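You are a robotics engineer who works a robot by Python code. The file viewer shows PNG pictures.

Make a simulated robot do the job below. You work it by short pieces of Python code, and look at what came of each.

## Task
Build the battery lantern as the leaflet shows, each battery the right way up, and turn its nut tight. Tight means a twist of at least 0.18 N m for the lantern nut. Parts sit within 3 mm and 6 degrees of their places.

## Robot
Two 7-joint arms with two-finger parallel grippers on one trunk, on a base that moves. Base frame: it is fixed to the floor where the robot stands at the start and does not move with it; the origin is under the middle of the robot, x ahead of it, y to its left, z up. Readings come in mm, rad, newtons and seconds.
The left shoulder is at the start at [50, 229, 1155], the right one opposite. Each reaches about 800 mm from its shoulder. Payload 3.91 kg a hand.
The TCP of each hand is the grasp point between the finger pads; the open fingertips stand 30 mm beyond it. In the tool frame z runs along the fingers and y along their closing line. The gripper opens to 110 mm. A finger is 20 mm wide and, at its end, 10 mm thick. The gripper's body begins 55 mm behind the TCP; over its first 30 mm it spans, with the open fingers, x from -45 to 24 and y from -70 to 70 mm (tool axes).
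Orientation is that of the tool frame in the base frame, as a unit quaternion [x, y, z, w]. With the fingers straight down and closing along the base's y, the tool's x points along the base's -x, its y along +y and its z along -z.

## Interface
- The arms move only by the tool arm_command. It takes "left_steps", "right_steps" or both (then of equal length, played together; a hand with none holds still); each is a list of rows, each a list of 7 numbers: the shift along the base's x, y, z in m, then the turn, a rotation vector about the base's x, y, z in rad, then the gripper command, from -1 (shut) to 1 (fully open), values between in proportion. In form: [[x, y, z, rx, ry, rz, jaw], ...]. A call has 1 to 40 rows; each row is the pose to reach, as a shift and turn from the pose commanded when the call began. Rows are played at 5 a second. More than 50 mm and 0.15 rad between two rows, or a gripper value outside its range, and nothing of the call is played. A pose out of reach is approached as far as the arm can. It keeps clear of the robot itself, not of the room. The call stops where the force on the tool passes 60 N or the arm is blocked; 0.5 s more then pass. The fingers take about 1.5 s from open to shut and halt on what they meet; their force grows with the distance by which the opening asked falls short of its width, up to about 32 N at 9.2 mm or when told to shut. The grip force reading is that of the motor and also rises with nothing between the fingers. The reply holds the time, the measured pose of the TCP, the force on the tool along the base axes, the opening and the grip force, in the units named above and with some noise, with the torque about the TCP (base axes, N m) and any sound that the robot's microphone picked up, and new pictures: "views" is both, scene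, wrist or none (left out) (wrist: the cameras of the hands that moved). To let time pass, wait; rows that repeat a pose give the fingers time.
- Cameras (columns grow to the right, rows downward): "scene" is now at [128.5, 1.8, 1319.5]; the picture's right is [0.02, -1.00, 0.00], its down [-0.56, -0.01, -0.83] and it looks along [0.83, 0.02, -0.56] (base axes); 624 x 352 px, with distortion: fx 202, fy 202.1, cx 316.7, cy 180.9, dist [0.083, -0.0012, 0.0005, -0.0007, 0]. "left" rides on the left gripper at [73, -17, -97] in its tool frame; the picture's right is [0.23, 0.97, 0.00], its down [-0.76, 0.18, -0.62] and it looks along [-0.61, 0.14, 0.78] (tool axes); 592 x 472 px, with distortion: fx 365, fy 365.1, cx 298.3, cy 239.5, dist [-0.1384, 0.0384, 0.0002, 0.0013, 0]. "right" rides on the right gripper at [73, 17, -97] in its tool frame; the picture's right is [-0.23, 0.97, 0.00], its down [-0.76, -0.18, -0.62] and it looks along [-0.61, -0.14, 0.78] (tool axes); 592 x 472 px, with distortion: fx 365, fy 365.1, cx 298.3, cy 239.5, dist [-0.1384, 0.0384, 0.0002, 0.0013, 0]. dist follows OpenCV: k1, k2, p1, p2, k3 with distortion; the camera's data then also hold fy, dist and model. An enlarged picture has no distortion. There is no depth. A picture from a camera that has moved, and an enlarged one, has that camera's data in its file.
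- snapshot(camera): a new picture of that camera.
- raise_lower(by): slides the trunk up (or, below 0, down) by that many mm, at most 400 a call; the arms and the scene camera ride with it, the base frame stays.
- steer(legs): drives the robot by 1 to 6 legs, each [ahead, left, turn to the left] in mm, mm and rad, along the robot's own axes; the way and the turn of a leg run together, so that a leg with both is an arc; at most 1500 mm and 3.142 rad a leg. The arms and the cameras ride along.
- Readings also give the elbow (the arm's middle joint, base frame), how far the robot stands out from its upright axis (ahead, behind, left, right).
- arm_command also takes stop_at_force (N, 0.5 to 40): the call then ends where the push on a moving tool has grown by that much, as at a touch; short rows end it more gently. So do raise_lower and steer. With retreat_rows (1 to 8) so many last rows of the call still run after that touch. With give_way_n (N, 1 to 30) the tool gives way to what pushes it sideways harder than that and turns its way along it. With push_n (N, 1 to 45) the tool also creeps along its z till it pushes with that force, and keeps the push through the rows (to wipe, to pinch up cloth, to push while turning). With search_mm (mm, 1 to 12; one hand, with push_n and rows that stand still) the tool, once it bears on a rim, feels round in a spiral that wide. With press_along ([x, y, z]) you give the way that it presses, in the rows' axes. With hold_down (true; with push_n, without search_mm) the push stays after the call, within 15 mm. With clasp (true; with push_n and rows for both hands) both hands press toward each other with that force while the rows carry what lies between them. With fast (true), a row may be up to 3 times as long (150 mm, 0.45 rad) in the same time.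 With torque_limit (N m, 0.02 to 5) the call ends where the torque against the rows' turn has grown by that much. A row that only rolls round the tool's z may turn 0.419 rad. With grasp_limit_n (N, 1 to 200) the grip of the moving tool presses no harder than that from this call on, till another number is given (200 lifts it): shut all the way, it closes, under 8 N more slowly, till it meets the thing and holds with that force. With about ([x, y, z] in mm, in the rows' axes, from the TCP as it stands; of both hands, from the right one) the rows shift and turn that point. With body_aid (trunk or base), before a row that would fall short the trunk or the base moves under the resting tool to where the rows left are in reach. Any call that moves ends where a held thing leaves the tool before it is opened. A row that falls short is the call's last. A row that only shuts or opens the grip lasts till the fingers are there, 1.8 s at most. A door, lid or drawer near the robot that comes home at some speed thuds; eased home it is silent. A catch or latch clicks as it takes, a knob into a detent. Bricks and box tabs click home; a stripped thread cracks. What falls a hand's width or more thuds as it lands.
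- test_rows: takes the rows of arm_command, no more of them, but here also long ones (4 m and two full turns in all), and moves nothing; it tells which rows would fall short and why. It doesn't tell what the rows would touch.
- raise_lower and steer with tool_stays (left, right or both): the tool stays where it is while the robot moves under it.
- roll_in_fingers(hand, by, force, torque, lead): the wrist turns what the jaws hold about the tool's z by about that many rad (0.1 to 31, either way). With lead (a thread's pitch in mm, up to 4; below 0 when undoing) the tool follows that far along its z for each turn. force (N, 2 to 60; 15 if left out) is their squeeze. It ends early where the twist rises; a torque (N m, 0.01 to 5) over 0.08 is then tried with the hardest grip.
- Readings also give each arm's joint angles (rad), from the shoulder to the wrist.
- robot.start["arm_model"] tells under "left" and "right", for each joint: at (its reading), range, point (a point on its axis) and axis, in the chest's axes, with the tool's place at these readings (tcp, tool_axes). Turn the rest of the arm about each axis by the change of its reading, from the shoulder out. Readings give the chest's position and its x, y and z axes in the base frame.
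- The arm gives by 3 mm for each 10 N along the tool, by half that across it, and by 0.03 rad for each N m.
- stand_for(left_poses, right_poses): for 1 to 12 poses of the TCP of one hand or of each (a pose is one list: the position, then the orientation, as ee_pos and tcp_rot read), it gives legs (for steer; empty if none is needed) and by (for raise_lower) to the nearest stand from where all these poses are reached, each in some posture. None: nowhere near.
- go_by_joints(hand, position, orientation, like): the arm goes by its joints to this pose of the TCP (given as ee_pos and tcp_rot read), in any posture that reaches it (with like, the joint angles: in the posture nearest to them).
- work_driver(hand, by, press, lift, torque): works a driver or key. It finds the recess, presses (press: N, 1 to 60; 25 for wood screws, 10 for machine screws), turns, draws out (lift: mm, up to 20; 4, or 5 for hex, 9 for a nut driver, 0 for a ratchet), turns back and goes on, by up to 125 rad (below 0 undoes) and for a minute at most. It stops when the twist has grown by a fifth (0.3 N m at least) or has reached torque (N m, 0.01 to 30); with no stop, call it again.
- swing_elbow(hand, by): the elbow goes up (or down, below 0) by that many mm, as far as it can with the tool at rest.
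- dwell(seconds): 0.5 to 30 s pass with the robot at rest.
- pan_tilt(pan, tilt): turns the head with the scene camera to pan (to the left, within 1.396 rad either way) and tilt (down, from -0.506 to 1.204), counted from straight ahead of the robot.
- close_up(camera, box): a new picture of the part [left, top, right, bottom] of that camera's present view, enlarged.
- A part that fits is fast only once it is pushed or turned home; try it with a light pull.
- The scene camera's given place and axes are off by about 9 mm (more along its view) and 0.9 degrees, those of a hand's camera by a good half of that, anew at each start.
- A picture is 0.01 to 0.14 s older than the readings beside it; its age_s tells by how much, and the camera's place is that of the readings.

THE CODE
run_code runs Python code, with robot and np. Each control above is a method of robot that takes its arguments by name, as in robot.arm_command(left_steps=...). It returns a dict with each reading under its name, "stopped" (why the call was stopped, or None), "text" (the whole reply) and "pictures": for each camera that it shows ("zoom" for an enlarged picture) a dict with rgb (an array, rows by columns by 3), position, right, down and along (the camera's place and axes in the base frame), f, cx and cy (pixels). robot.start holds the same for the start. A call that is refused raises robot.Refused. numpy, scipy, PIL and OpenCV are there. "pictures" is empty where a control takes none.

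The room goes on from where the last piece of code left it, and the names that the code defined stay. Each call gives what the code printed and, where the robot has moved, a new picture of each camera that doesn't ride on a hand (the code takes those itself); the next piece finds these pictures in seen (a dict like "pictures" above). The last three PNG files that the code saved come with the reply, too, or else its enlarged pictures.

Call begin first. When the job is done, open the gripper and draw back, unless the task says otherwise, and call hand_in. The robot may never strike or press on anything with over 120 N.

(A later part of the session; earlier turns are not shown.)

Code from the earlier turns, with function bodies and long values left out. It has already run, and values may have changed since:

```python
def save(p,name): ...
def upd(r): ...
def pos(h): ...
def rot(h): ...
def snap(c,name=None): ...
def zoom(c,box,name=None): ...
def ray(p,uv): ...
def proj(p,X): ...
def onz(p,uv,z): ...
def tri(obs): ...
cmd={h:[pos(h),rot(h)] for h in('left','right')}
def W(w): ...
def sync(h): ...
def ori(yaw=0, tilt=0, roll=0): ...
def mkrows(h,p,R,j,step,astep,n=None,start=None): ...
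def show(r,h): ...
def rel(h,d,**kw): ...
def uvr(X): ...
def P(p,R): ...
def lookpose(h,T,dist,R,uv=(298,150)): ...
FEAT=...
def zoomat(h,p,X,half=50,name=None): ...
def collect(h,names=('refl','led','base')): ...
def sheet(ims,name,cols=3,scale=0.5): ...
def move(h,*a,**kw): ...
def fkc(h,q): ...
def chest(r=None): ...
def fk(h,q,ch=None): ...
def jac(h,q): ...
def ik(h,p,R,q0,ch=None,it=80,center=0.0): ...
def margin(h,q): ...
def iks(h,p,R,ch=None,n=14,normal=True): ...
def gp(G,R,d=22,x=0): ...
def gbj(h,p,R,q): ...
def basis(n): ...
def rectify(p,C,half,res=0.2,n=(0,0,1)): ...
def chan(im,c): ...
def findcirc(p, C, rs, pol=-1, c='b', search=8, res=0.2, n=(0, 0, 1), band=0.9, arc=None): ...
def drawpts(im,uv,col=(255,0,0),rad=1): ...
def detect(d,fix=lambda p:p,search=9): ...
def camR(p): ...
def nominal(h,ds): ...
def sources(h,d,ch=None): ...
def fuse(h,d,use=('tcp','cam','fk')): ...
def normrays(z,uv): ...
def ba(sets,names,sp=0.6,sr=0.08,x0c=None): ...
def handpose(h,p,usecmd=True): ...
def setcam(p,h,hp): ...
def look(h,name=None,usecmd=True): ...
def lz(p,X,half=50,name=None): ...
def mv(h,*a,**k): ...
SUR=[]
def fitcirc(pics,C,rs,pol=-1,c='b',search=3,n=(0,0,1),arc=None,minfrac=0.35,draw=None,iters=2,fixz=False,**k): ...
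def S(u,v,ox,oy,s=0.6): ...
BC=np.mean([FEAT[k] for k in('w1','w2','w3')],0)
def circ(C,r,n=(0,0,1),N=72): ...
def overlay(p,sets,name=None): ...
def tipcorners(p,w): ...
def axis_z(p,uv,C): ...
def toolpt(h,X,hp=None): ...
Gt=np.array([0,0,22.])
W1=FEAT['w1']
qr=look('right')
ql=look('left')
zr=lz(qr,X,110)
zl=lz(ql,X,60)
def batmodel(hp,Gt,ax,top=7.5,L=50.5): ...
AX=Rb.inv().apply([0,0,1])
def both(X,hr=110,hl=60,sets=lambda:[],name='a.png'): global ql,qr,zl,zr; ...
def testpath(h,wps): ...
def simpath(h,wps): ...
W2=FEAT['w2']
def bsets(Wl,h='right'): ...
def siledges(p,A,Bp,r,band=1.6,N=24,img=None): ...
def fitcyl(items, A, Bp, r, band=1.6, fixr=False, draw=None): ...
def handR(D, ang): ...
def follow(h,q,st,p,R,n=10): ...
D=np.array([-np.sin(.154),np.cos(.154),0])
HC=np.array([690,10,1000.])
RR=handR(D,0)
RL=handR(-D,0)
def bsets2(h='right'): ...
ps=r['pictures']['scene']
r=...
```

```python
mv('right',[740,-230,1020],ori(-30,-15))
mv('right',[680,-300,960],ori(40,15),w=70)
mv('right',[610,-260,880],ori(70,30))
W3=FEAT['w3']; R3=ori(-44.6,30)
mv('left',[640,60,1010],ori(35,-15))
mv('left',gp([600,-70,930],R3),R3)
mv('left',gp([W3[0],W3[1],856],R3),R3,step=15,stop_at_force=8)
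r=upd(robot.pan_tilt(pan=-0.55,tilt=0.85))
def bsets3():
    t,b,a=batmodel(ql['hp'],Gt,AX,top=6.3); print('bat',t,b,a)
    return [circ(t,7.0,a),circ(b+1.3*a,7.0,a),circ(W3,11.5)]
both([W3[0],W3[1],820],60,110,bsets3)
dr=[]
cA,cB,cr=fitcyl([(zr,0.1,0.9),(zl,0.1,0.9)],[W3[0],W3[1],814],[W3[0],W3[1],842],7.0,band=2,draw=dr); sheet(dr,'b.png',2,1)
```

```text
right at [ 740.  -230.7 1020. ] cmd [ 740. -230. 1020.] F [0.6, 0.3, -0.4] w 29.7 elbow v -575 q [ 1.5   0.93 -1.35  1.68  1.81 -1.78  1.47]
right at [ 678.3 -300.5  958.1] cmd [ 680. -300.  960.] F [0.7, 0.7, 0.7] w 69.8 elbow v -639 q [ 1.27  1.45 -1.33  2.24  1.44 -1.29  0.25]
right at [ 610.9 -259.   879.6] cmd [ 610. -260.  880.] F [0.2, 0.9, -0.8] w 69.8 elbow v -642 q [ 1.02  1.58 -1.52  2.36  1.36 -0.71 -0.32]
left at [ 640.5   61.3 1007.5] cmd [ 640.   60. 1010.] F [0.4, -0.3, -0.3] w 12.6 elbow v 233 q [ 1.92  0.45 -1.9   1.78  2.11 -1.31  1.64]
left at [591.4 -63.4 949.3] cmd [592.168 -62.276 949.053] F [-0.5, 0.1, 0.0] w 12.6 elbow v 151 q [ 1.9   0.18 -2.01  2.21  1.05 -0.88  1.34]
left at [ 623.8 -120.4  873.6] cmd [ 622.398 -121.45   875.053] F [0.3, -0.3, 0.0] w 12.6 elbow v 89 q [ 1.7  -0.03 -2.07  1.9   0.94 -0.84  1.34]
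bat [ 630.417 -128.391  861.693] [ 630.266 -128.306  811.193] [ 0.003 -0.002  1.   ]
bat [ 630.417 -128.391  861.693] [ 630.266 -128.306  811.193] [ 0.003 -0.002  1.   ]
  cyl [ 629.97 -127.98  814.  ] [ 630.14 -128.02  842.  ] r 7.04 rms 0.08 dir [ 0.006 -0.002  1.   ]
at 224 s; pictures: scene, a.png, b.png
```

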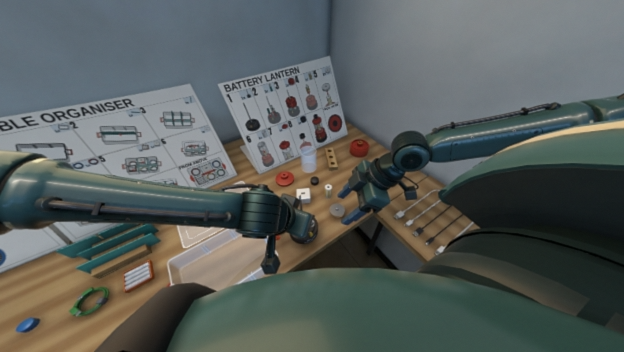

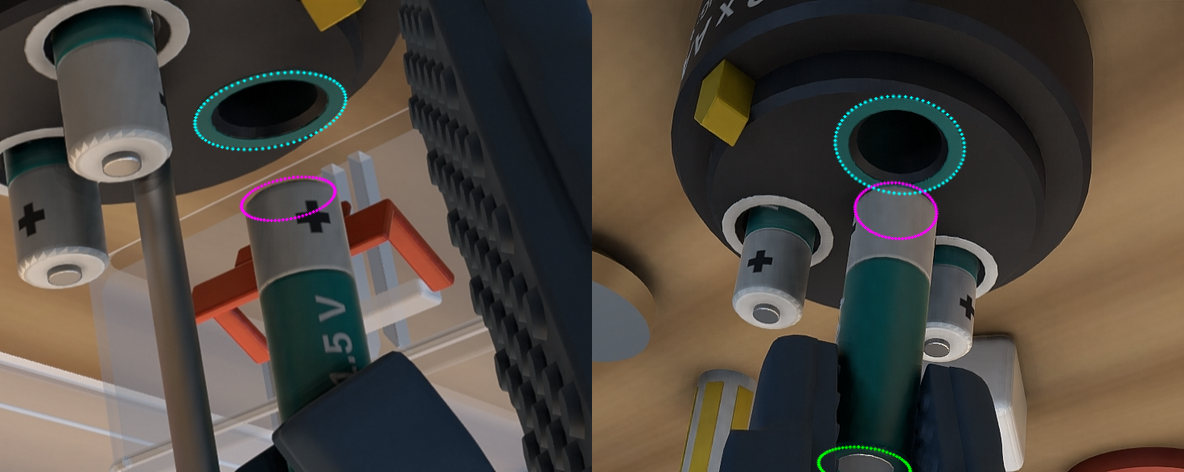

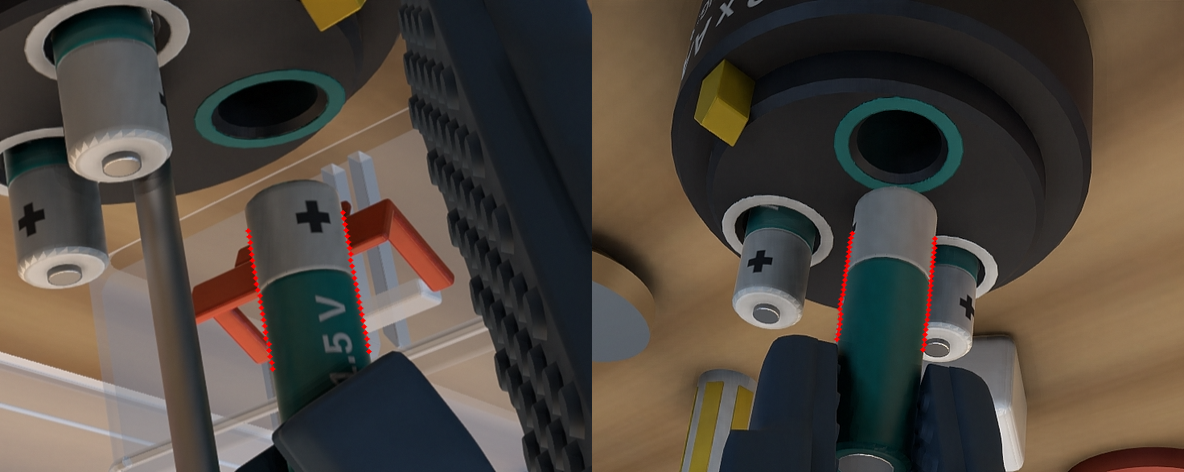

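```python
C,_=fitcirc([zr,zl],W3,[11.5],-1,'g',search=2)
d=C[:2]-cA[:2]; print(d)
r=rel('left',[d[0],d[1],-9],step=5,hold=2,quiet=True)
both([W3[0],W3[1],812],60,110)
cA,cB,cr=fitcyl([(zr,0.15,0.9),(zl,0.15,0.9)],[W3[0],W3[1],805],[W3[0],W3[1],833],7.0,band=2)
C,_=fitcirc([zr,zl],W3,[11.5],-1,'g',search=2); d=C[:2]-cA[:2]; print(d)
if np.linalg.norm(d)>0.35: rel('left',[d[0],d[1],0],hold=1,quiet=True)
r=rel('left',[0,0,-33],step=3,stop_at_force=4)
both([W3[0],W3[1],805],60,100,bsets3)
```

```text
C [ 630.24 -129.54  797.74] r 11.45 rms 0.12 views [[-0.2, 0.0], [0.2, -0.0]]
[ 0.265 -1.562]
  cyl [ 628.94 -129.13  805.  ] [ 629.08 -129.34  833.  ] r 7.07 rms 0.10 dir [ 0.005 -0.008  1.   ]
  C [ 630.07 -129.52  797.63] r 11.46 rms 0.08 views [[0.1, 0.0], [-0.1, 0.0]]
[ 1.126 -0.395]
t=227.5 left pos [ 622.7 -122.7  831.9] cmd [ 623.789 -123.407  833.053] rot err 0.39 F [0.0, 0.9, 0.1] T [0.0, 0.04, -0.01] w 12.6 gf 21.9 elb [585.1, 198.2, 1152.9] stop None
   >> left joints allow a turn about the tool's z of: [5.061, -2.793]
bat [ 631.371 -130.064  819.195] [ 631.267 -129.942  768.695] [ 0.002 -0.002  1.   ]
bat [ 631.371 -130.064  819.195] [ 631.267 -129.942  768.695] [ 0.002 -0.002  1.   ]
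at 228 s; pictures: scene, a.png
```

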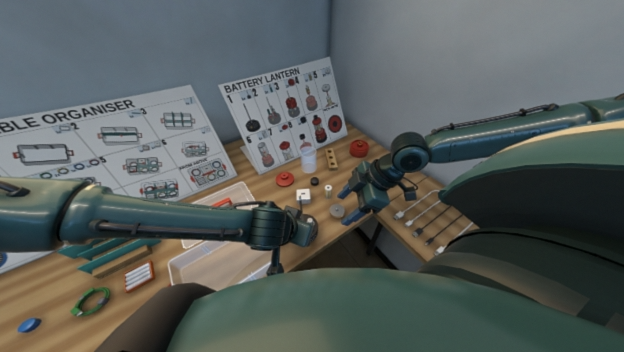

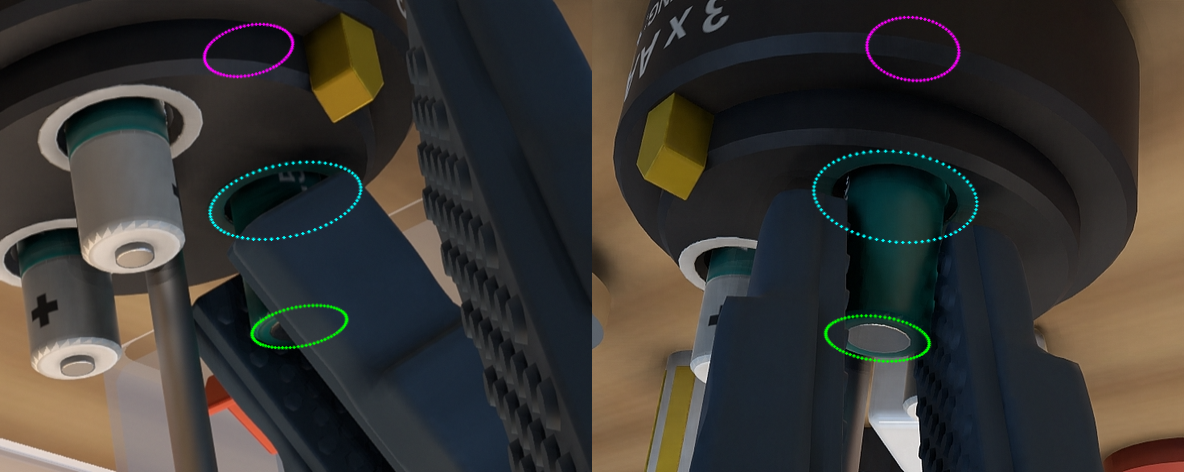

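```python
r=move('left',w=22,hold=2,quiet=True)
mv('left',cmd['left'][0]+R3.apply([0,0,-15])+[0,0,20],step=12)
mv('left',[560,-70,885],ori(-40,30),w=80)
both([BC[0],BC[1],805],90,80,lambda:[circ([W_[0],W_[1],816.5],7.0) for W_ in(W1,W2)]+[circ([W3[0],W3[1],817.8],7.0)])
```

```text
left at [ 617.6 -117.4  865.6] cmd [ 618.448 -118.141  866.043] F [0.4, -0.2, 0.0] w 21.9 elbow v 89 q [ 1.66 -0.02 -2.09  1.91  0.89 -0.85  1.36]
left at [559.8 -70.4 883.4] cmd [560. -70. 885.] F [0.5, -0.6, 0.8] w 80.0 elbow v 128 q [ 1.68  0.09 -2.07  2.22  0.76 -1.04  1.59]
at 231 s; pictures: scene, a.png
```

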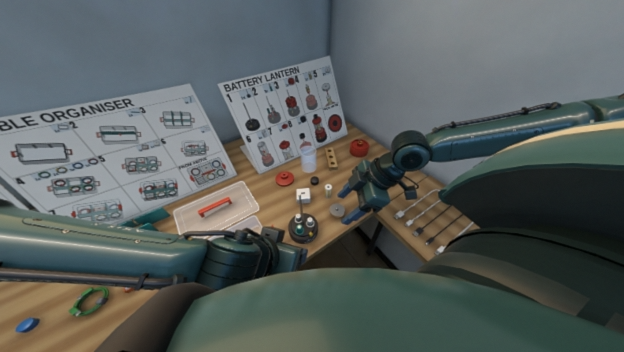

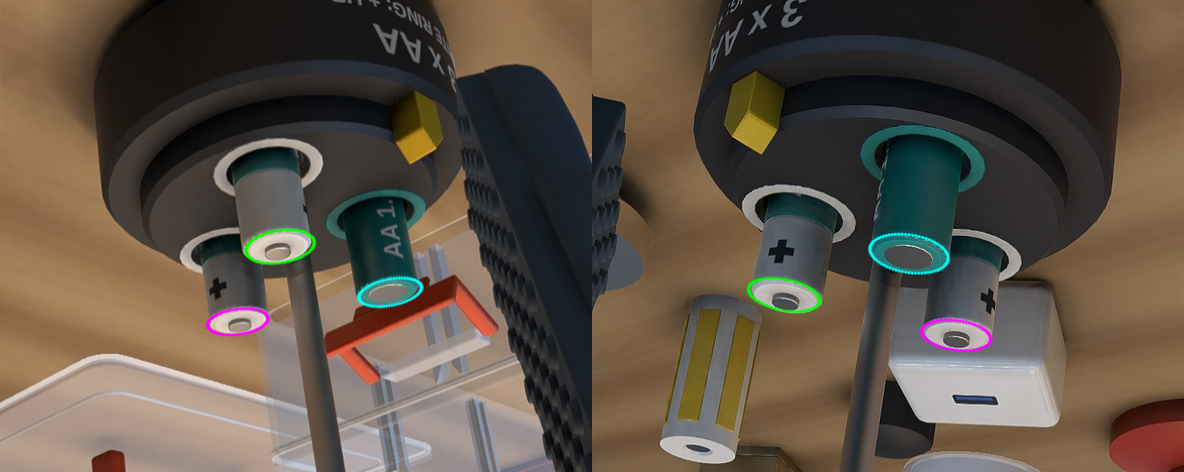

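```python
mv('right',[720,-330,930],ori(10,10),w=100)
mv('right',[830,-400,920],ori(-50,5))
mv('right',[885,-425,900],ori(-105,8))
q=look('right'); H1=lz(q,[889.4,-471.6,785],90,'a.png')
ims=[]
for z in [H1,SUR[1]['hous'],SUR[2]['hous']]:
    c=lambda zz,r:circ([889.4,-471.6,zz],r)
    ims.append(overlay(z,[c(759,38),c(790,38),c(796,33),c(807,11)]))
sheet(ims,'b.png',2,1)
```

```text
right at [ 720.3 -329.2  928.8] cmd [ 720. -330.  930.] F [-0.4, 0.7, -0.3] w 99.8 elbow v -631 q [ 1.21  1.34 -1.34  2.05  1.33 -1.37  0.7 ]
right at [ 830.3 -398.9  917.8] cmd [ 830. -400.  920.] F [-0.4, 0.1, -0.5] w 99.8 elbow v -599 q [ 1.23  1.07 -1.27  1.41  1.33 -1.52  1.35]
right at [ 883.8 -423.6  899.5] cmd [ 885. -425.  900.] F [0.4, -0.1, 0.4] w 99.8 elbow v -551 q [ 1.27  0.81 -1.24  0.9   1.22 -1.59  2.05]
at 238 s; pictures: scene, a.png, b.png
```

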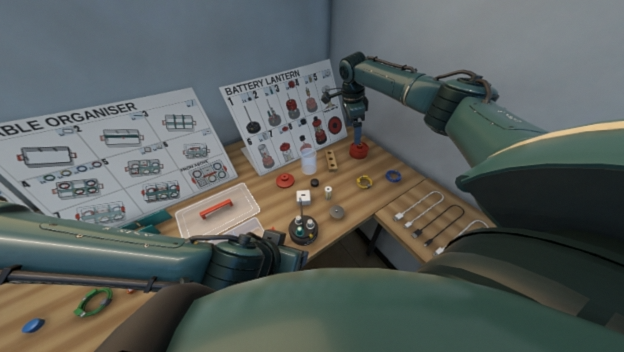

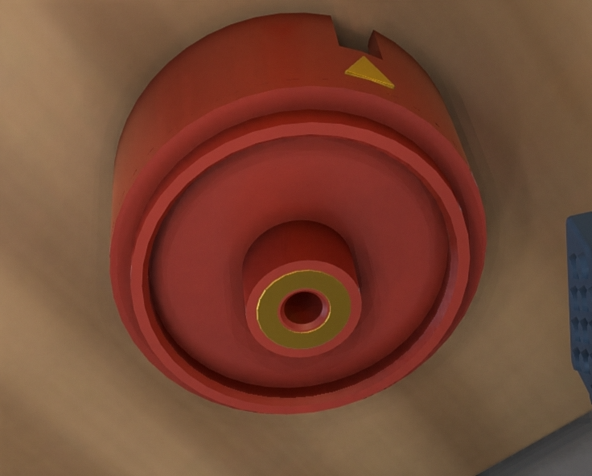

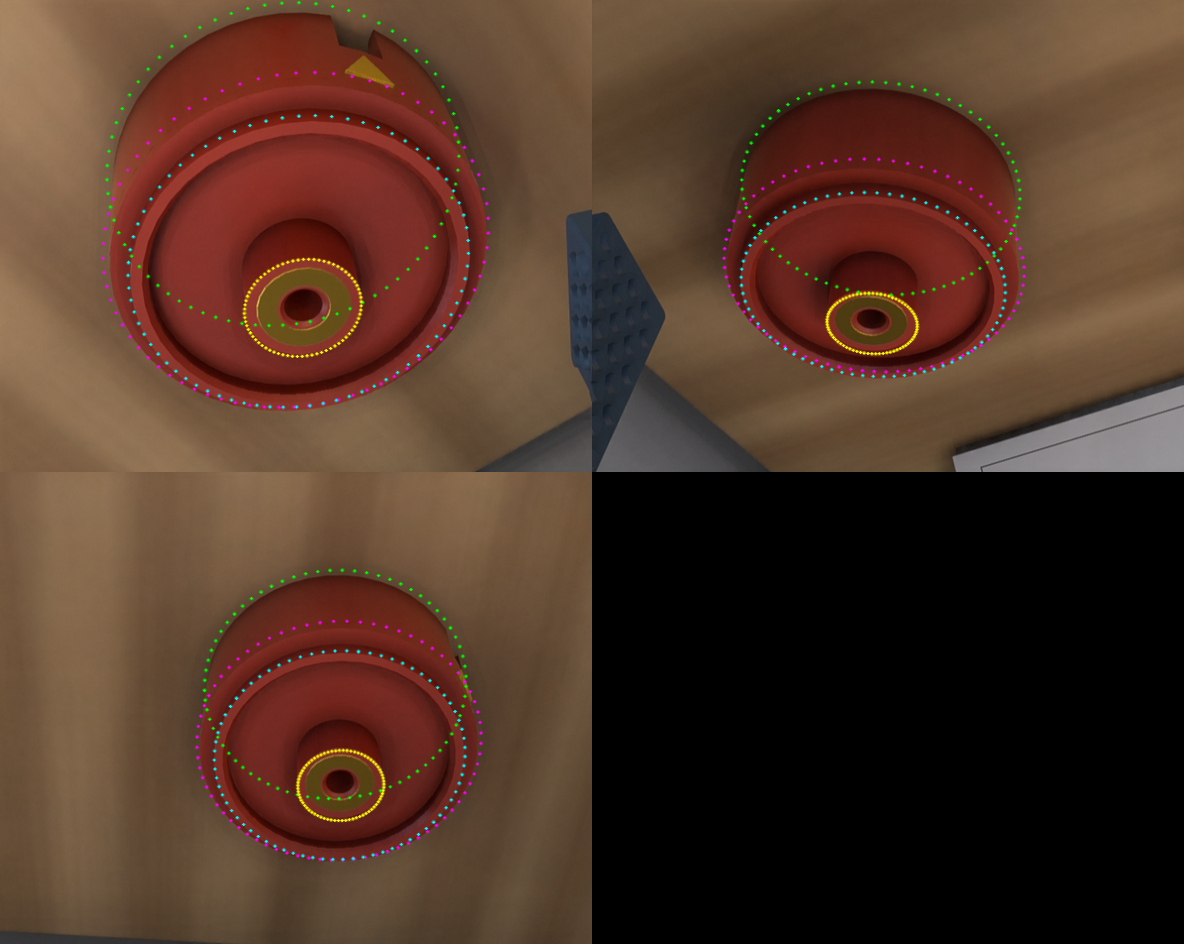

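```python
hp_=[H1]+[s['hous'] for s in SUR]; dr=[]
hc,hr=fitcirc(hp_,[889.4,-471.6,807],np.arange(8.4,9.6,.3),-1,'g',search=2)
rim,rr=fitcirc(hp_,[889.4,-471.6,798],np.arange(31.8,33.2,.3),0,'r',search=1.5,draw=dr,band=0.7)
sh,sr_=fitcirc(hp_,[889.4,-471.6,793],np.arange(35.6,37.4,.3),0,'red',search=1.5,draw=dr,band=0.7)
def oncyl(p,uv,C,r):
    o,d=ray(p,uv); m=o[:2]-np.array(C[:2]); a=d[:2]@d[:2]; b=m@d[:2]; t=(-b-np.sqrt(b*b-a*(m@m-r*r)))/a; X=o+t*d
    return X,np.degrees(np.arctan2(X[1]-C[1],X[0]-C[0]))
f=findcirc(H1,hc,[9.0],-1,'g',search=2); print(f['C'])
for uv in [(331,15),(375,31),(338,45),(382,58),(364,56),(345,72),(394,87),(280,13)]: print(uv,oncyl(H1,uv,f['C'],36.5))
sheet(dr,'a.png',4,0.55)
```

```text
C [ 889.37 -471.72  805.82] r 9.08 rms 0.45 views [[0.0, -0.4], [-0.1, 1.1], [0.2, -0.2], [-0.1, 0.1]]
  C [ 889.43 -471.78  796.79] r 32.82 rms 0.41 views [[0.0, -0.4], [-0.1, 1.1], [0.2, -0.2], [-0.2, 0.1]]
  C [ 889.43 -471.82  791.78] r 36.93 rms 0.38 views [[0.0, -0.4], [-0.1, 1.2], [0.1, -0.1], [-0.2, 0.2]]
[ 889.412 -472.137  805.823]
(331, 15) (array([ 912.924, -444.219,  758.407]), np.float64(49.89701081731575))
(375, 31) (array([ 919.334, -451.234,  758.522]), np.float64(34.938281778303015))
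(338, 45) (array([ 912.745, -444.069,  772.387]), np.float64(50.26336507457327))
(382, 58) (array([ 919.04 , -450.819,  771.422]), np.float64(35.73616035174255))
(364, 56) (array([ 916.327, -447.483,  774.271]), np.float64(42.489649514156454))
(345, 72) (array([ 912.703, -444.034,  783.917]), np.float64(50.34887001026142))
(394, 87) (array([ 919.424, -451.365,  783.067]), np.float64(34.6887137194576))
(280, 13) (array([ 904.39 , -438.852,  758.88 ]), np.float64(65.77299277264808))
at 238 s; pictures: a.png
```

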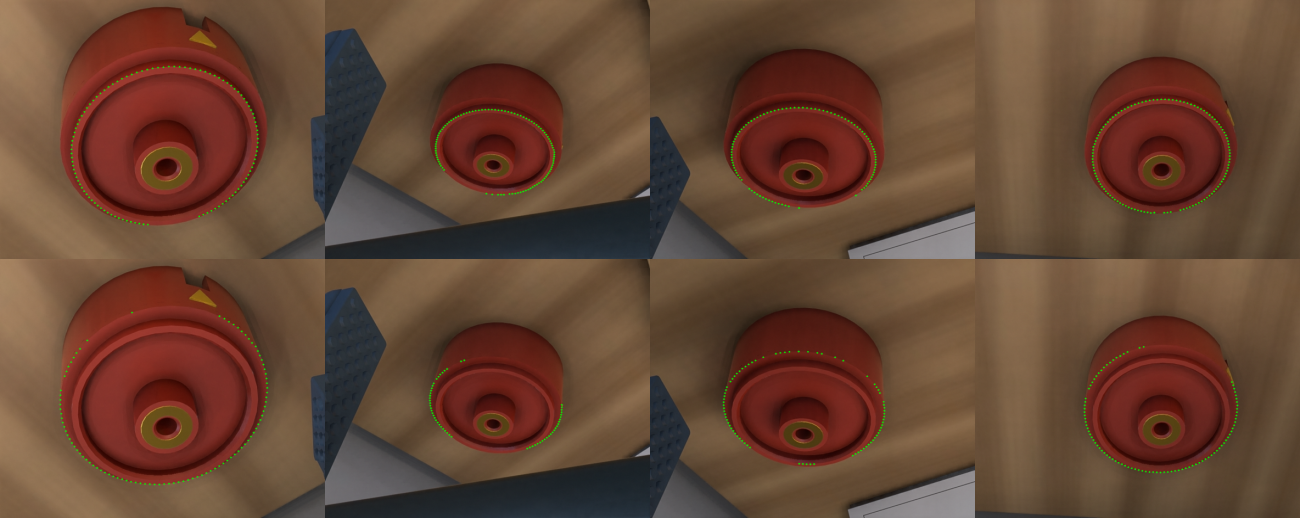

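```python
X,e=tri([(zr,(412,163)),(zl,(158,153))]); print('key tip',X,e,np.degrees(np.arctan2(*(X-BC)[1::-1]))%360,np.linalg.norm((X-BC)[:2]))
TZ=759.7
HO=np.array([889.4,-471.7,TZ]); RH=ori(-10,42); GH=HO+[0,0,20]
mv('right',[840,-430,920],ori(-50,15))
mv('right',gp(GH+[-25,5,85],RH,20),RH,w=92)
mv('right',gp(GH+[0,0,48],RH,20),RH,step=15,stop_at_force=8)
def hmodel(Bt,a=np.array([0,0,1.])): return [circ(Bt,37,a),circ(Bt+a*33.5,37,a),circ(Bt+a*47.5,11,a)]
q=look('right'); overlay(q,hmodel(HO),'a.png')
ps=snap('scene'); zoomat('scene',ps,HO+[-60,0,40],55,'b.png');
```

```text
key tip [ 611.783 -153.797  803.153] [0.22, 0.22] 197.23338372257206 34.58217750525247
right at [ 840.6 -429.9  920.7] cmd [ 840. -430.  920.] F [-0.2, 0.1, 0.3] w 99.8 elbow v -607 q [ 1.29  1.12 -1.38  1.45  1.2  -1.45  1.38]
right at [ 851.1 -463.5  878.8] cmd [ 851.221 -464.376  879.563] F [-0.4, -0.6, 0.6] w 91.9 elbow v -635 q [ 1.07  1.36 -1.45  1.66  0.77 -0.71  1.04]
right at [ 876.2 -467.8  841.7] cmd [ 876.221 -469.376  842.563] F [-0.5, 0.7, -0.6] w 91.9 elbow v -621 q [ 1.03  1.24 -1.46  1.48  0.76 -0.63  1.02]
at 245 s; pictures: scene, a.png, b.png
```

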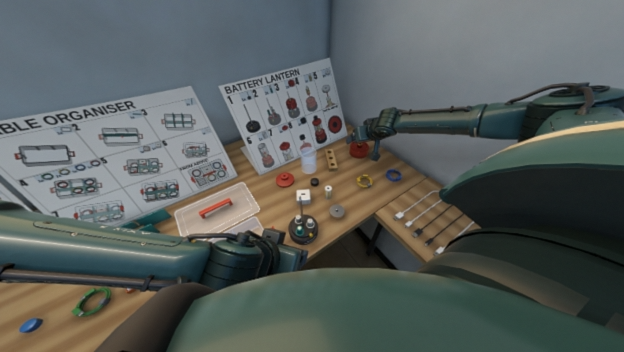

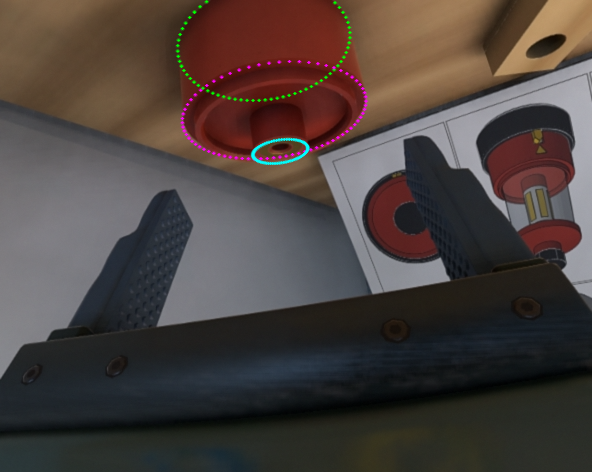

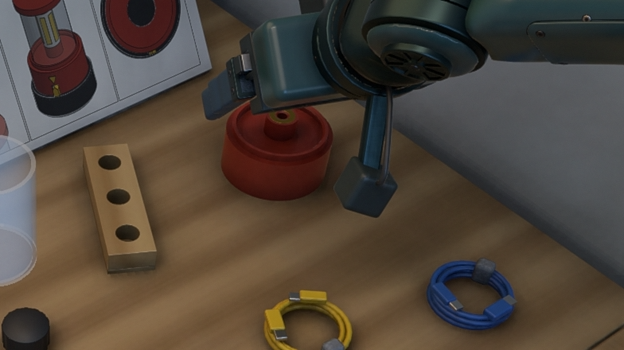

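```python
r=mv('right',gp(GH,RH,20),RH,step=10,stop_at_force=6)
q=look('right'); a=overlay(q,hmodel(HO))
if not r['stopped']:
    r=move('right',w=0,hold=1,grasp_limit_n=200)
q=look('right'); b=overlay(q,hmodel(HO)); sheet([a,b],'a.png',2,1)
zoomat('scene',ps,HO+[-60,0,20],55,'b.png');
```

```text
right at [ 875.6 -469.5  794. ] cmd [ 876.221 -469.376  794.563] F [1.1, -0.6, 0.7] w 91.9 elbow v -614 q [ 0.96  1.16 -1.49  1.36  0.66 -0.53  1.12]
t=248.3 right pos [ 875.6 -469.4  794. ] cmd [ 876.221 -469.376  794.563] rot err 0.37 F [-0.1, -0.2, 0.4] T [-0.03, 0.03, 0.01] w 73.3 gf 32.0 elb [502.4, -526.6, 1086.3] stop None
   >> right joints allow a turn about the tool's z of: [5.061, -4.887]
at 248 s; pictures: scene, a.png, b.png
```

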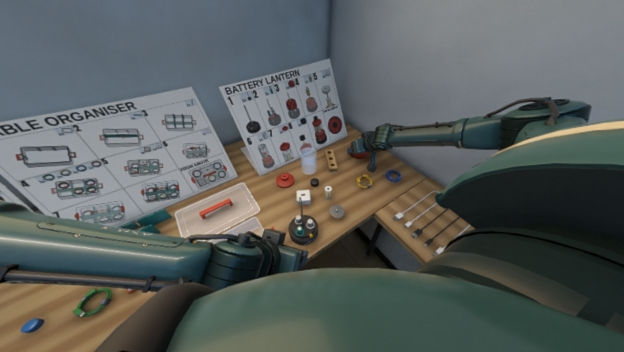

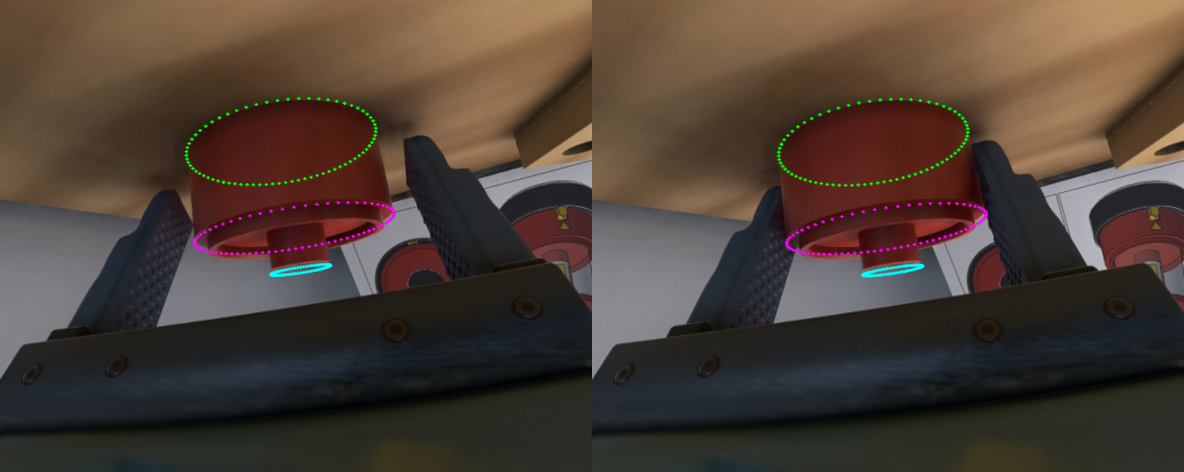

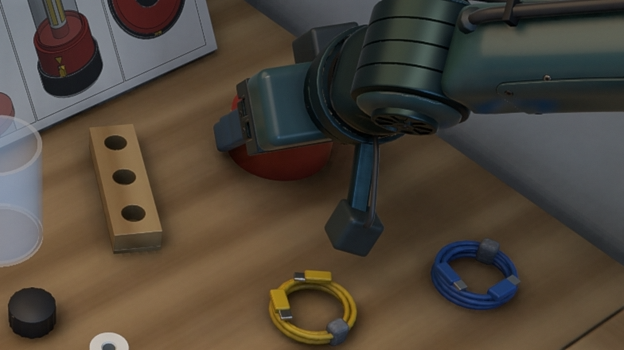

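```python
HB_t=toolpt('right',HO,q['hp']); HA_t=q['hp'][1].inv().apply([0,0,1]); HN_t=q['hp'][1].inv().apply([np.cos(np.radians(42.5)),np.sin(np.radians(42.5)),0]); print(HB_t,HA_t,HN_t)
r=rel('right',[0,0,25],step=10,stop_at_force=10)
mv('right',cmd['right'][0]+[-30,25,80])
def hpose(Bt,yaw): 
    R=ori(yaw,42); return np.array(Bt,float)-R.apply(HB_t),R
wph=[hpose([800,-320,930],10),hpose([770,-250,940],70),hpose([730,-190,945],143),hpose([BC[0],BC[1],945],143),hpose([BC[0],BC[1],790],143)]
simpath('right',wph); testpath('right',wph)
```

```text
[12.556  0.346 34.527] [-0.666 -0.002 -0.746] [-0.458  0.791  0.407]
t=249.8 right pos [ 874.9 -468.3  817.5] cmd [ 876.221 -469.376  819.563] rot err 0.37 F [0.0, 0.6, -0.1] T [0.0, 0.0, -0.01] w 73.3 gf 31.9 elb [498.9, -532.6, 1098.3] stop None
   >> right joints allow a turn about the tool's z of: [5.061, -4.712]
right at [ 846.1 -443.6  900.2] cmd [ 846.221 -444.376  899.563] F [0.2, 0.0, -0.5] w 73.3 elbow v -635 q [ 1.07  1.36 -1.4   1.74  0.76 -0.8   1.07]
  q [ 1.13  1.42 -1.32  2.13  0.85 -0.93  0.92] e 0.0 m 0.38 elb [ 454. -559. 1145.] wrist [ 661. -345. 1105.]
  q [ 1.16  1.35 -1.27  1.86  1.93 -0.91 -0.74] e 0.0 m 0.65 elb [ 474. -550. 1139.] wrist [ 722. -383. 1115.]
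  q [ 1.28  0.81 -1.26  1.36  2.08 -1.78 -1.73] e 0.0 m 0.23 elb [ 595. -445. 1109.] wrist [ 843. -275. 1120.]
  q [ 1.24  0.9  -1.28  1.77  2.11 -1.57 -1.48] e 0.0 m 0.43 elb [ 576. -468. 1106.] wrist [ 758. -228. 1120.]
  q [ 0.99  0.81 -1.39  1.57  1.92 -1.39 -1.74] e 0.0 m 0.62 elb [ 568. -448. 1045.] wrist [ 758. -228.  965.]
15 every row is in reach
at 251 s; pictures: scene
```

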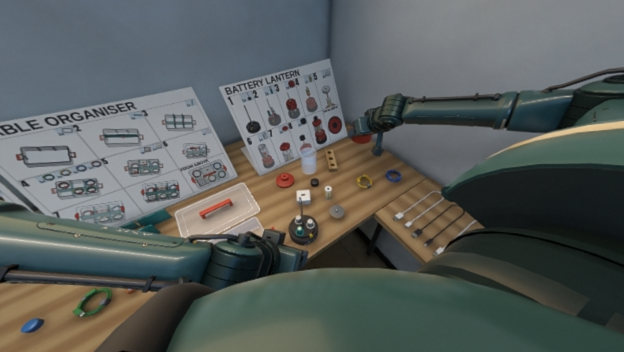

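```python
mv('left',[520,-110,950],ori(-15,35),w=100)
for w_ in wph[:4]: mv('right',*w_)
def hstate(hp):
    P_,R=hp; Bt=P_+R.apply(HB_t); a=R.apply(HA_t); n=R.apply(HN_t); print('hous',Bt,a,np.degrees(np.arctan2(n[1],n[0]))%360); return Bt,a,n
def hsets():
    Bt,a,n=hstate(qr['hp']); return hmodel(Bt,a)+[np.array([Bt+37*n+a*t for t in range(0,26)]),np.array([[BC[0],BC[1],z] for z in np.arange(800,931,2)])]
both([BC[0],BC[1],950],200,110,hsets)
ps=snap('scene'); zoomat('scene',ps,[BC[0]+30,BC[1]-30,960],80,'b.png');
```

```text
!!! SHORT, resynced ["left hand out of reach, approached as far as the arm can: row 3 (row 3: the arm would meet the robot's body; short by 11.0 mm and 0.052 rad)"]
left at [532.7 -93.2 925.6] cmd [532.7 -93.2 925.6] F [0.2, -0.1, 0.7] w 100.0 elbow v 76 q [ 1.64 -0.07 -1.93  2.26  0.82 -1.4   1.9 ]
right at [ 785.2 -321.3  961.7] cmd [ 786.497 -322.733  964.06 ] F [-0.9, 0.1, -1.0] w 73.3 elbow v -636 q [ 1.12  1.42 -1.32  2.14  0.84 -0.92  0.92]
right at [ 765.  -262.8  974.9] cmd [ 765.615 -263.06   974.06 ] F [-1.0, -0.2, -0.5] w 73.3 elbow v -629 q [ 1.1   1.34 -1.23  1.86  1.92 -0.9  -0.74]
right at [ 740.6 -198.6  979.1] cmd [ 741.208 -198.012  979.06 ] F [-0.4, -0.8, -0.6] w 73.3 elbow v -551 q [ 1.24  0.81 -1.22  1.37  2.05 -1.79 -1.73]
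right at [ 655.4 -150.4  979.3] cmd [ 656.02  -151.564  979.06 ] F [0.1, -0.5, -0.6] w 73.3 elbow v -568 q [ 1.18  0.89 -1.23  1.78  2.07 -1.59 -1.47]
hous [ 643.941 -142.643  945.075] [ 0.001 -0.001  1.   ] 195.30832099759556
hous [ 643.941 -142.643  945.075] [ 0.001 -0.001  1.   ] 195.30832099759556
at 260 s; pictures: scene, a.png, b.png
```

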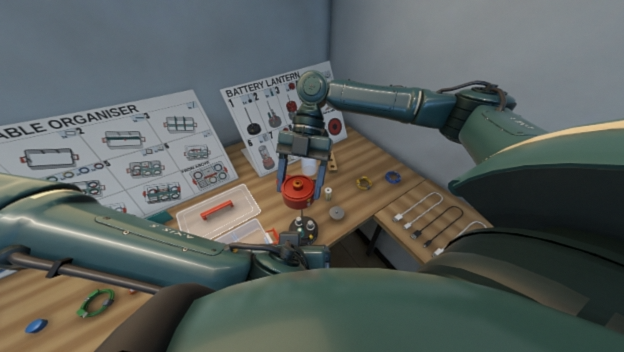

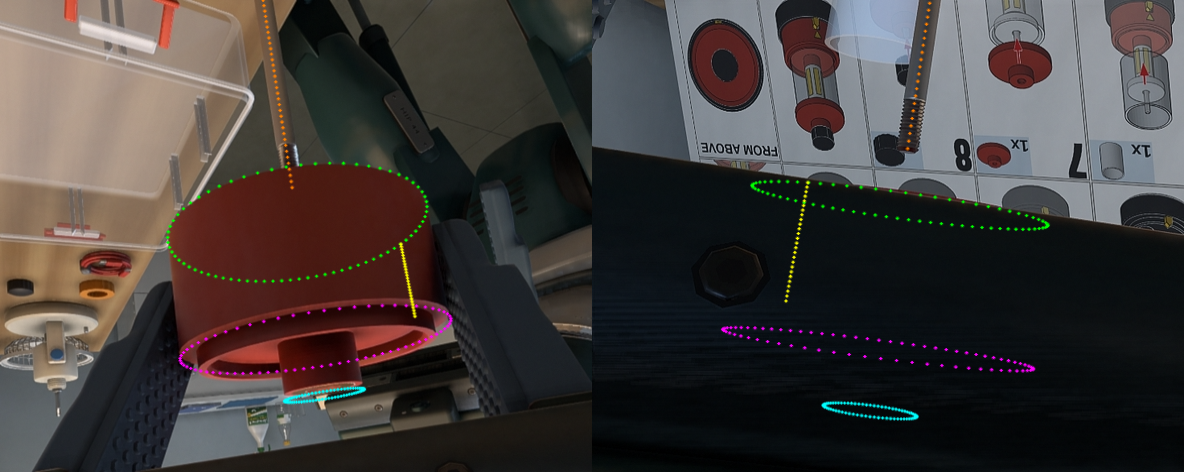

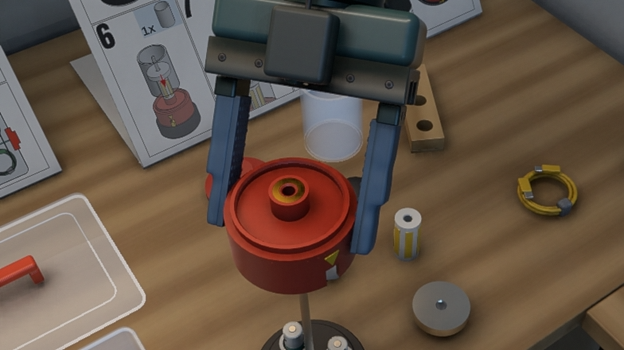

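```python
mv('left',[600,0,950],ori(-55,35))
mv('left',[650,0,955],ori(-95,55))
both([BC[0],BC[1],950],200,95,hsets)
```

```text
left at [603.2  -0.8 949.7] cmd [600.   0. 950.] F [0.2, -0.1, 0.3] w 100.0 elbow v 239 q [ 1.91  0.46 -2.18  2.29  0.88 -0.61  1.09]
left at [653.1  -1.  954.7] cmd [650.   0. 955.] F [-0.3, -0.9, 0.2] w 100.0 elbow v 197 q [ 2.01  0.31 -2.55  1.82  0.55  0.56  0.91]
hous [ 644.099 -142.883  944.78 ] [ 0.002 -0.     1.   ] 195.31947237603114
hous [ 644.099 -142.883  944.78 ] [ 0.002 -0.     1.   ] 195.31947237603114
at 264 s; pictures: scene, a.png
```

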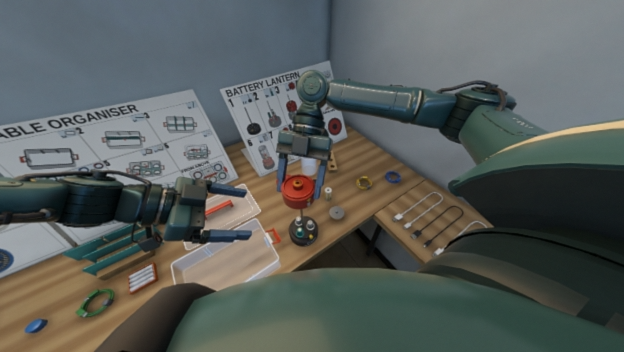

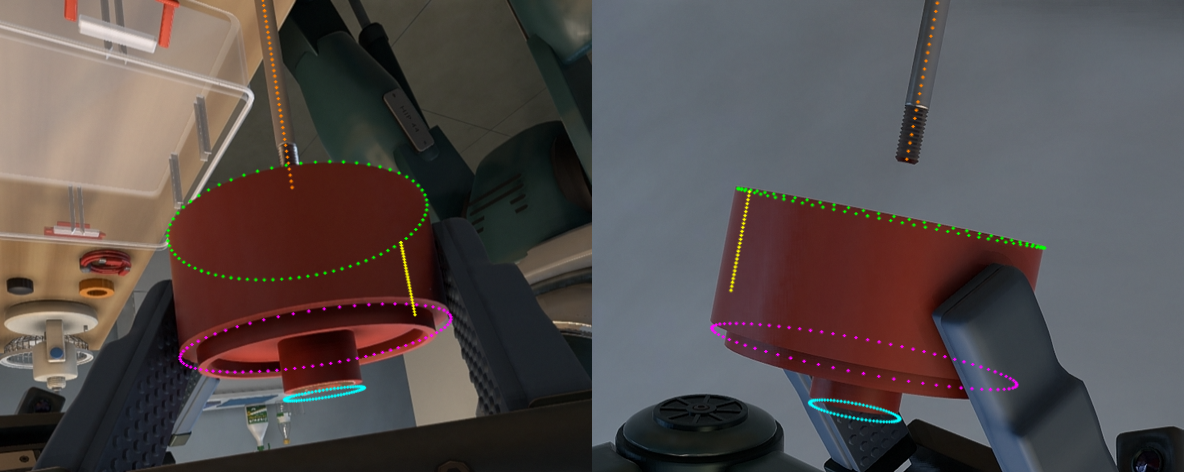

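```python
def pair(X,hr,hl):
    global qr,ql
    qr=look('right'); ql=look('left'); return lz(qr,X,hr),lz(ql,X,hl)
dr=[]
a1=lz(qr,[BC[0],BC[1],890],70); a2=lz(ql,[BC[0],BC[1],895],55)
rA,rB,rr=fitcyl([(a1,0.0,0.9),(a2,0.0,1)],[BC[0],BC[1],868],[BC[0],BC[1],914],3.0,band=1.5,draw=dr)
Bt,a,n=hstate(qr['hp'])
b1=lz(qr,Bt+a*40,60); b2=lz(ql,Bt+a*40,50)
hA,hB,hr_=fitcyl([(b1,0.1,0.9),(b2,0.35,0.9)],Bt+a*35,Bt+a*45,11,band=1.5,draw=dr)
sheet(dr,'a.png',2,1)
```

```text
cyl [ 644.86 -144.11  868.  ] [ 644.86 -143.9   914.  ] r 2.96 rms 0.04 dir [-0.     0.004  1.   ]
hous [ 644.099 -142.883  944.78 ] [ 0.002 -0.     1.   ] 195.31947237603114
  cyl [ 643.39 -142.07  979.78] [ 643.81 -142.47  989.78] r 10.94 rms 0.07 dir [ 0.041 -0.039  0.998]
at 264 s; pictures: a.png
```

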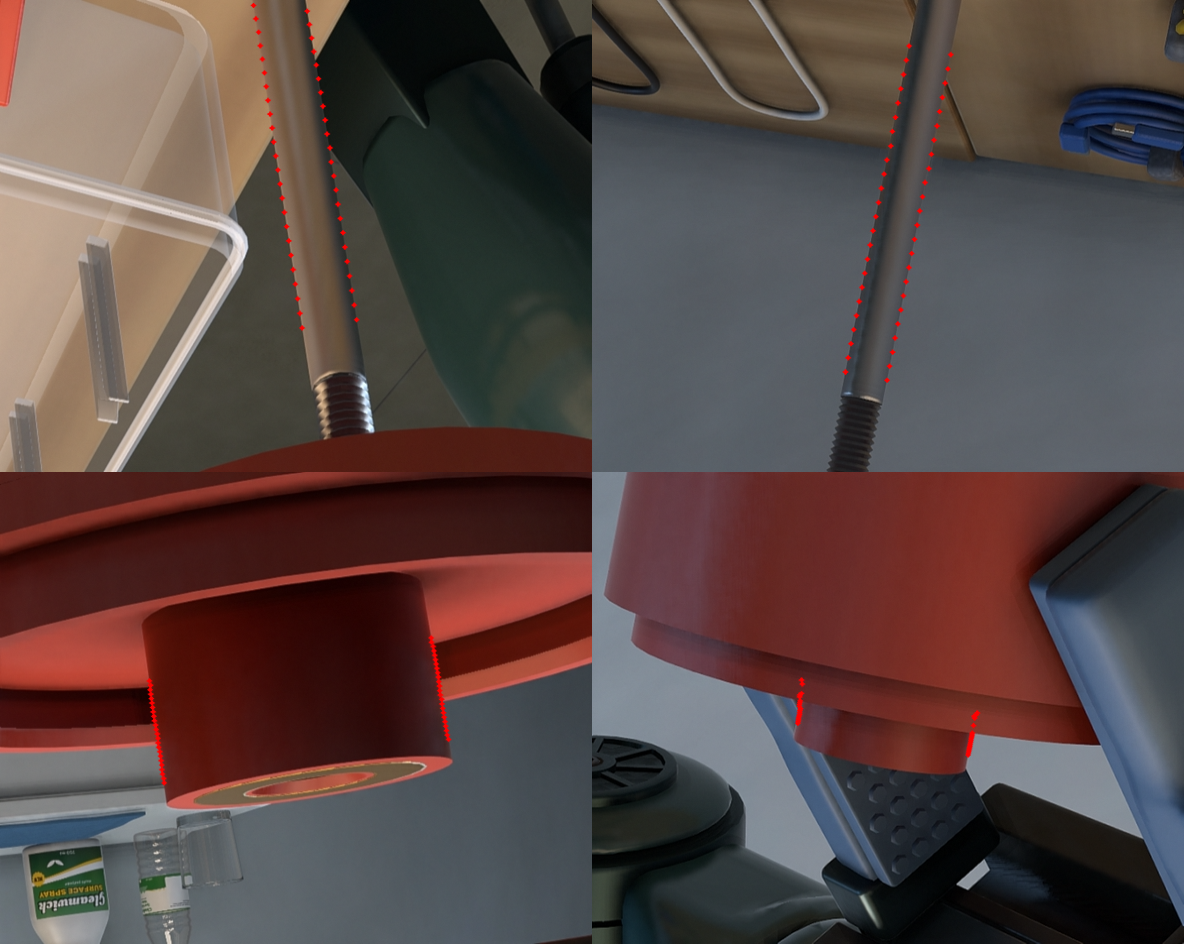

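```python
rel('right',[0.9,-1.25,-20],step=6,stop_at_force=3,hold=0)
def hubcheck(draw=None):
    global qr,ql
    qr=look('right'); ql=look('left'); Bt,a,n=hstate(qr['hp'])
    b1=lz(qr,Bt+a*40,60); b2=lz(ql,Bt+a*40,50)
    hA,hB,_=fitcyl([(b1,0.1,0.9),(b2,0.5,0.9)],Bt+a*35,Bt+a*45,11,band=1.5,draw=draw)
    z0=Bt[2]-62; z1=Bt[2]-25
    a1=lz(qr,[BC[0],BC[1],(z0+z1)/2],70); a2=lz(ql,[BC[0],BC[1],(z0+z1)/2],55)
    rA,rB,_=fitcyl([(a1,0,1),(a2,0,1)],[BC[0],BC[1],z0],[BC[0],BC[1],z1],3.0,band=1.8,draw=draw)
    d=(rB-(0.3*hA+0.7*hB))[:2]; print('offset',d); return d
dr=[]; d=hubcheck(dr); sheet(dr,'a.png',4,0.55)
```

```text
t=265.2 right pos [ 657.6 -151.5  958.6] cmd [ 656.92  -152.814  959.06 ] rot err 0.26 F [1.2, -0.4, -0.3] T [0.02, 0.01, 0.03] w 73.3 gf 31.6 elb [571.2, -463.5, 1092.8] stop None
   >> right joints allow a turn about the tool's z of: [4.712, -1.571]
hous [ 645.698 -144.52   924.382] [ 0.001 -0.001  1.   ] 195.36235325112452
  cyl [ 645.36 -144.14  959.38] [ 645.35 -144.06  969.38] r 10.94 rms 0.04 dir [-0.002  0.008  1.   ]
  cyl [ 645.05 -143.8   862.38] [ 645.04 -143.64  899.38] r 2.95 rms 0.04 dir [-0.     0.004  1.   ]
offset [-0.31   0.438]
at 265 s; pictures: scene, a.png
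```

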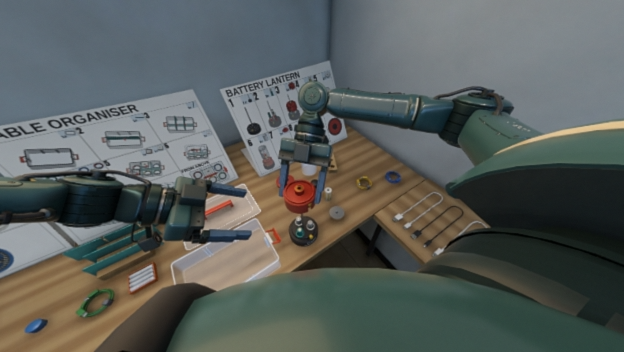

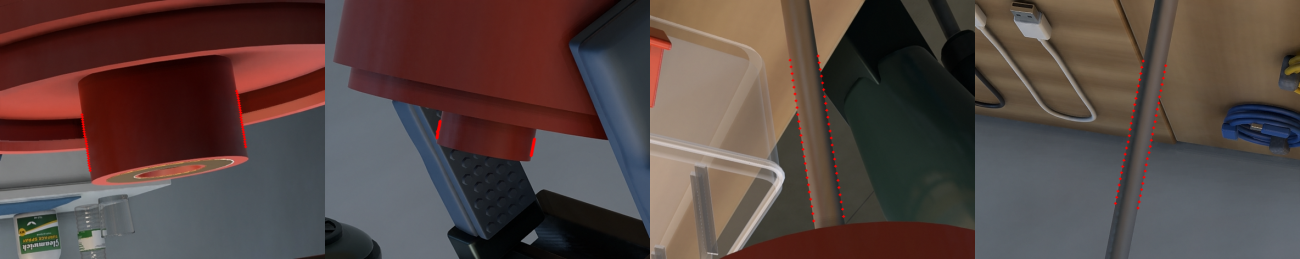

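```python
r=rel('right',[-0.2,0.3,-15],step=4,stop_at_force=3)
if not r['stopped']:
    d=hubcheck()
    r=rel('right',[0.6*d[0],0.6*d[1],-4],step=2,stop_at_force=3)
if not r['stopped']: r=rel('right',[0,0,-30],step=2.5,stop_at_force=3)
both([BC[0],BC[1],cmd['right'][0][2]-5],200,95,hsets)
```

```text
t=266.5 right pos [ 656.8 -152.9  942.9] cmd [ 656.72  -152.514  944.06 ] rot err 0.26 F [0.4, 0.0, -0.7] T [-0.03, -0.02, -0.04] w 73.3 gf 32.2 elb [572.5, -466.2, 1089.0] stop None
   >> right joints allow a turn about the tool's z of: [5.061, -1.571]
hous [ 645.252 -144.602  909.266] [ 0.002 -0.001  1.   ] 195.31673810038797
  cyl [ 645.16 -144.45  944.27] [ 645.28 -144.54  954.27] r 10.94 rms 0.06 dir [ 0.012 -0.009  1.   ]
  cyl [ 644.44 -143.64  847.27] [ 644.48 -143.6   884.27] r 2.95 rms 0.04 dir [0.001 0.001 1.   ]
offset [-0.764  0.912]
t=267.4 right pos [ 655.8 -152.5  940.5] cmd [ 656.262 -151.967  940.06 ] rot err 0.26 F [0.9, -0.2, -0.9] T [0.02, -0.04, 0.01] w 73.3 gf 31.7 elb [568.5, -465.5, 1089.9] stop None
   >> right joints allow a turn about the tool's z of: [5.061, -1.396]
t=270.1 right pos [ 657.3 -151.   909.5] cmd [ 656.262 -151.967  910.06 ] rot err 0.2 F [0.0, 0.4, -0.2] T [0.0, 0.0, 0.04] w 73.3 gf 31.7 elb [570.5, -464.7, 1074.8] stop None
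   >> right joints allow a turn about the tool's z of: [5.061, -1.396]
hous [ 645.201 -143.356  875.794] [ 0.002 -0.001  1.   ] 195.36725666432744
hous [ 645.201 -143.356  875.794] [ 0.002 -0.001  1.   ] 195.36725666432744
at 270 s; pictures: scene, a.png
```

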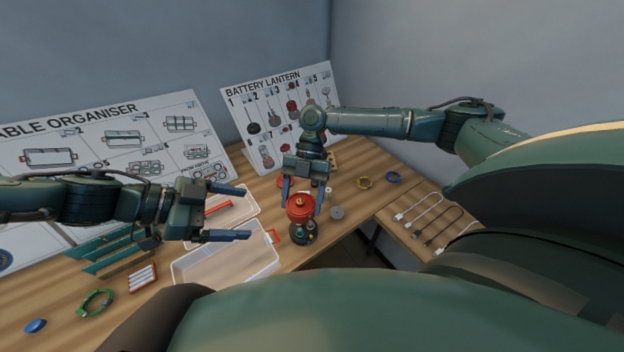

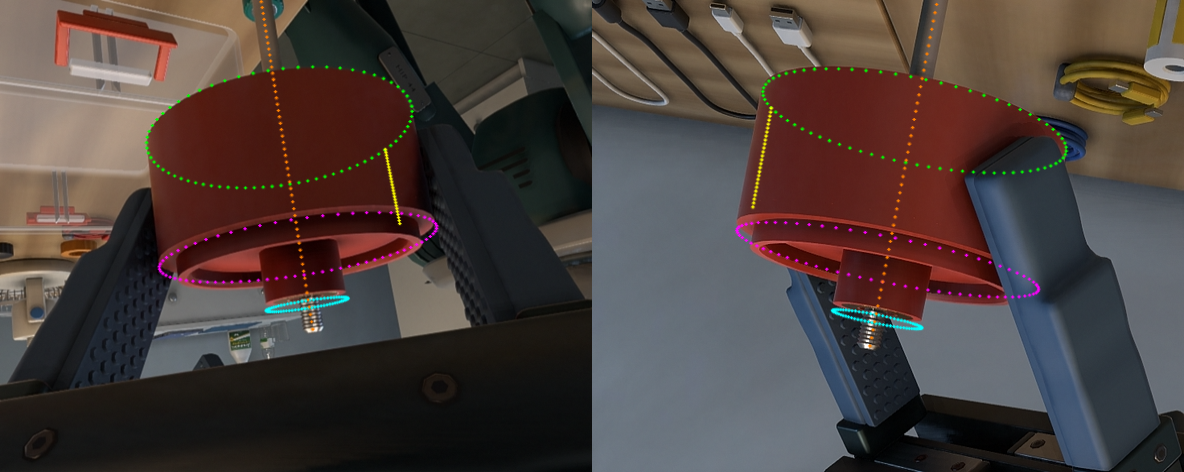

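```python
r=rel('right',[0,0,-53],step=5,stop_at_force=4)
ql=look('left'); qr=look('right'); Bt,a,n=hstate(qr['hp'])
z1=lz(ql,[BC[0],BC[1],890],130)
mv('left',[590,-10,920],ori(-55,35))
mv('left',[555,-90,860],ori(-28,35))
ql=look('left'); z2=lz(ql,[BC[0]-30,BC[1]-8,815],60)
sheet([z1['rgb'],z2['rgb']],'a.png',2,1)
ps=snap('scene'); zoomat('scene',ps,[BC[0]-10,BC[1]-10,820],35,'b.png');
```

```text
t=272.7 right pos [ 656.  -151.6  857.1] cmd [ 656.262 -151.967  857.06 ] rot err 0.26 F [-0.9, 0.1, -1.1] T [0.0, 0.0, 0.02] w 73.2 gf 31.9 elb [566.7, -453.0, 1056.6] stop None
   >> right joints allow a turn about the tool's z of: [5.061, -1.222]
hous [ 644.999 -143.666  822.581] [ 0.002 -0.001  1.   ] 195.3357896977331
left at [592.3 -11.4 917.6] cmd [590. -10. 920.] F [0.5, -0.1, 0.0] w 100.0 elbow v 219 q [ 1.83  0.39 -2.22  2.28  0.69 -0.65  1.25]
left at [557.3 -92.  857.7] cmd [555. -90. 860.] F [-0.2, 0.7, 1.2] w 100.0 elbow v 98 q [ 1.43  0.   -2.07  2.13  0.53 -1.3   1.78]
at 276 s; pictures: scene, a.png, b.png
```

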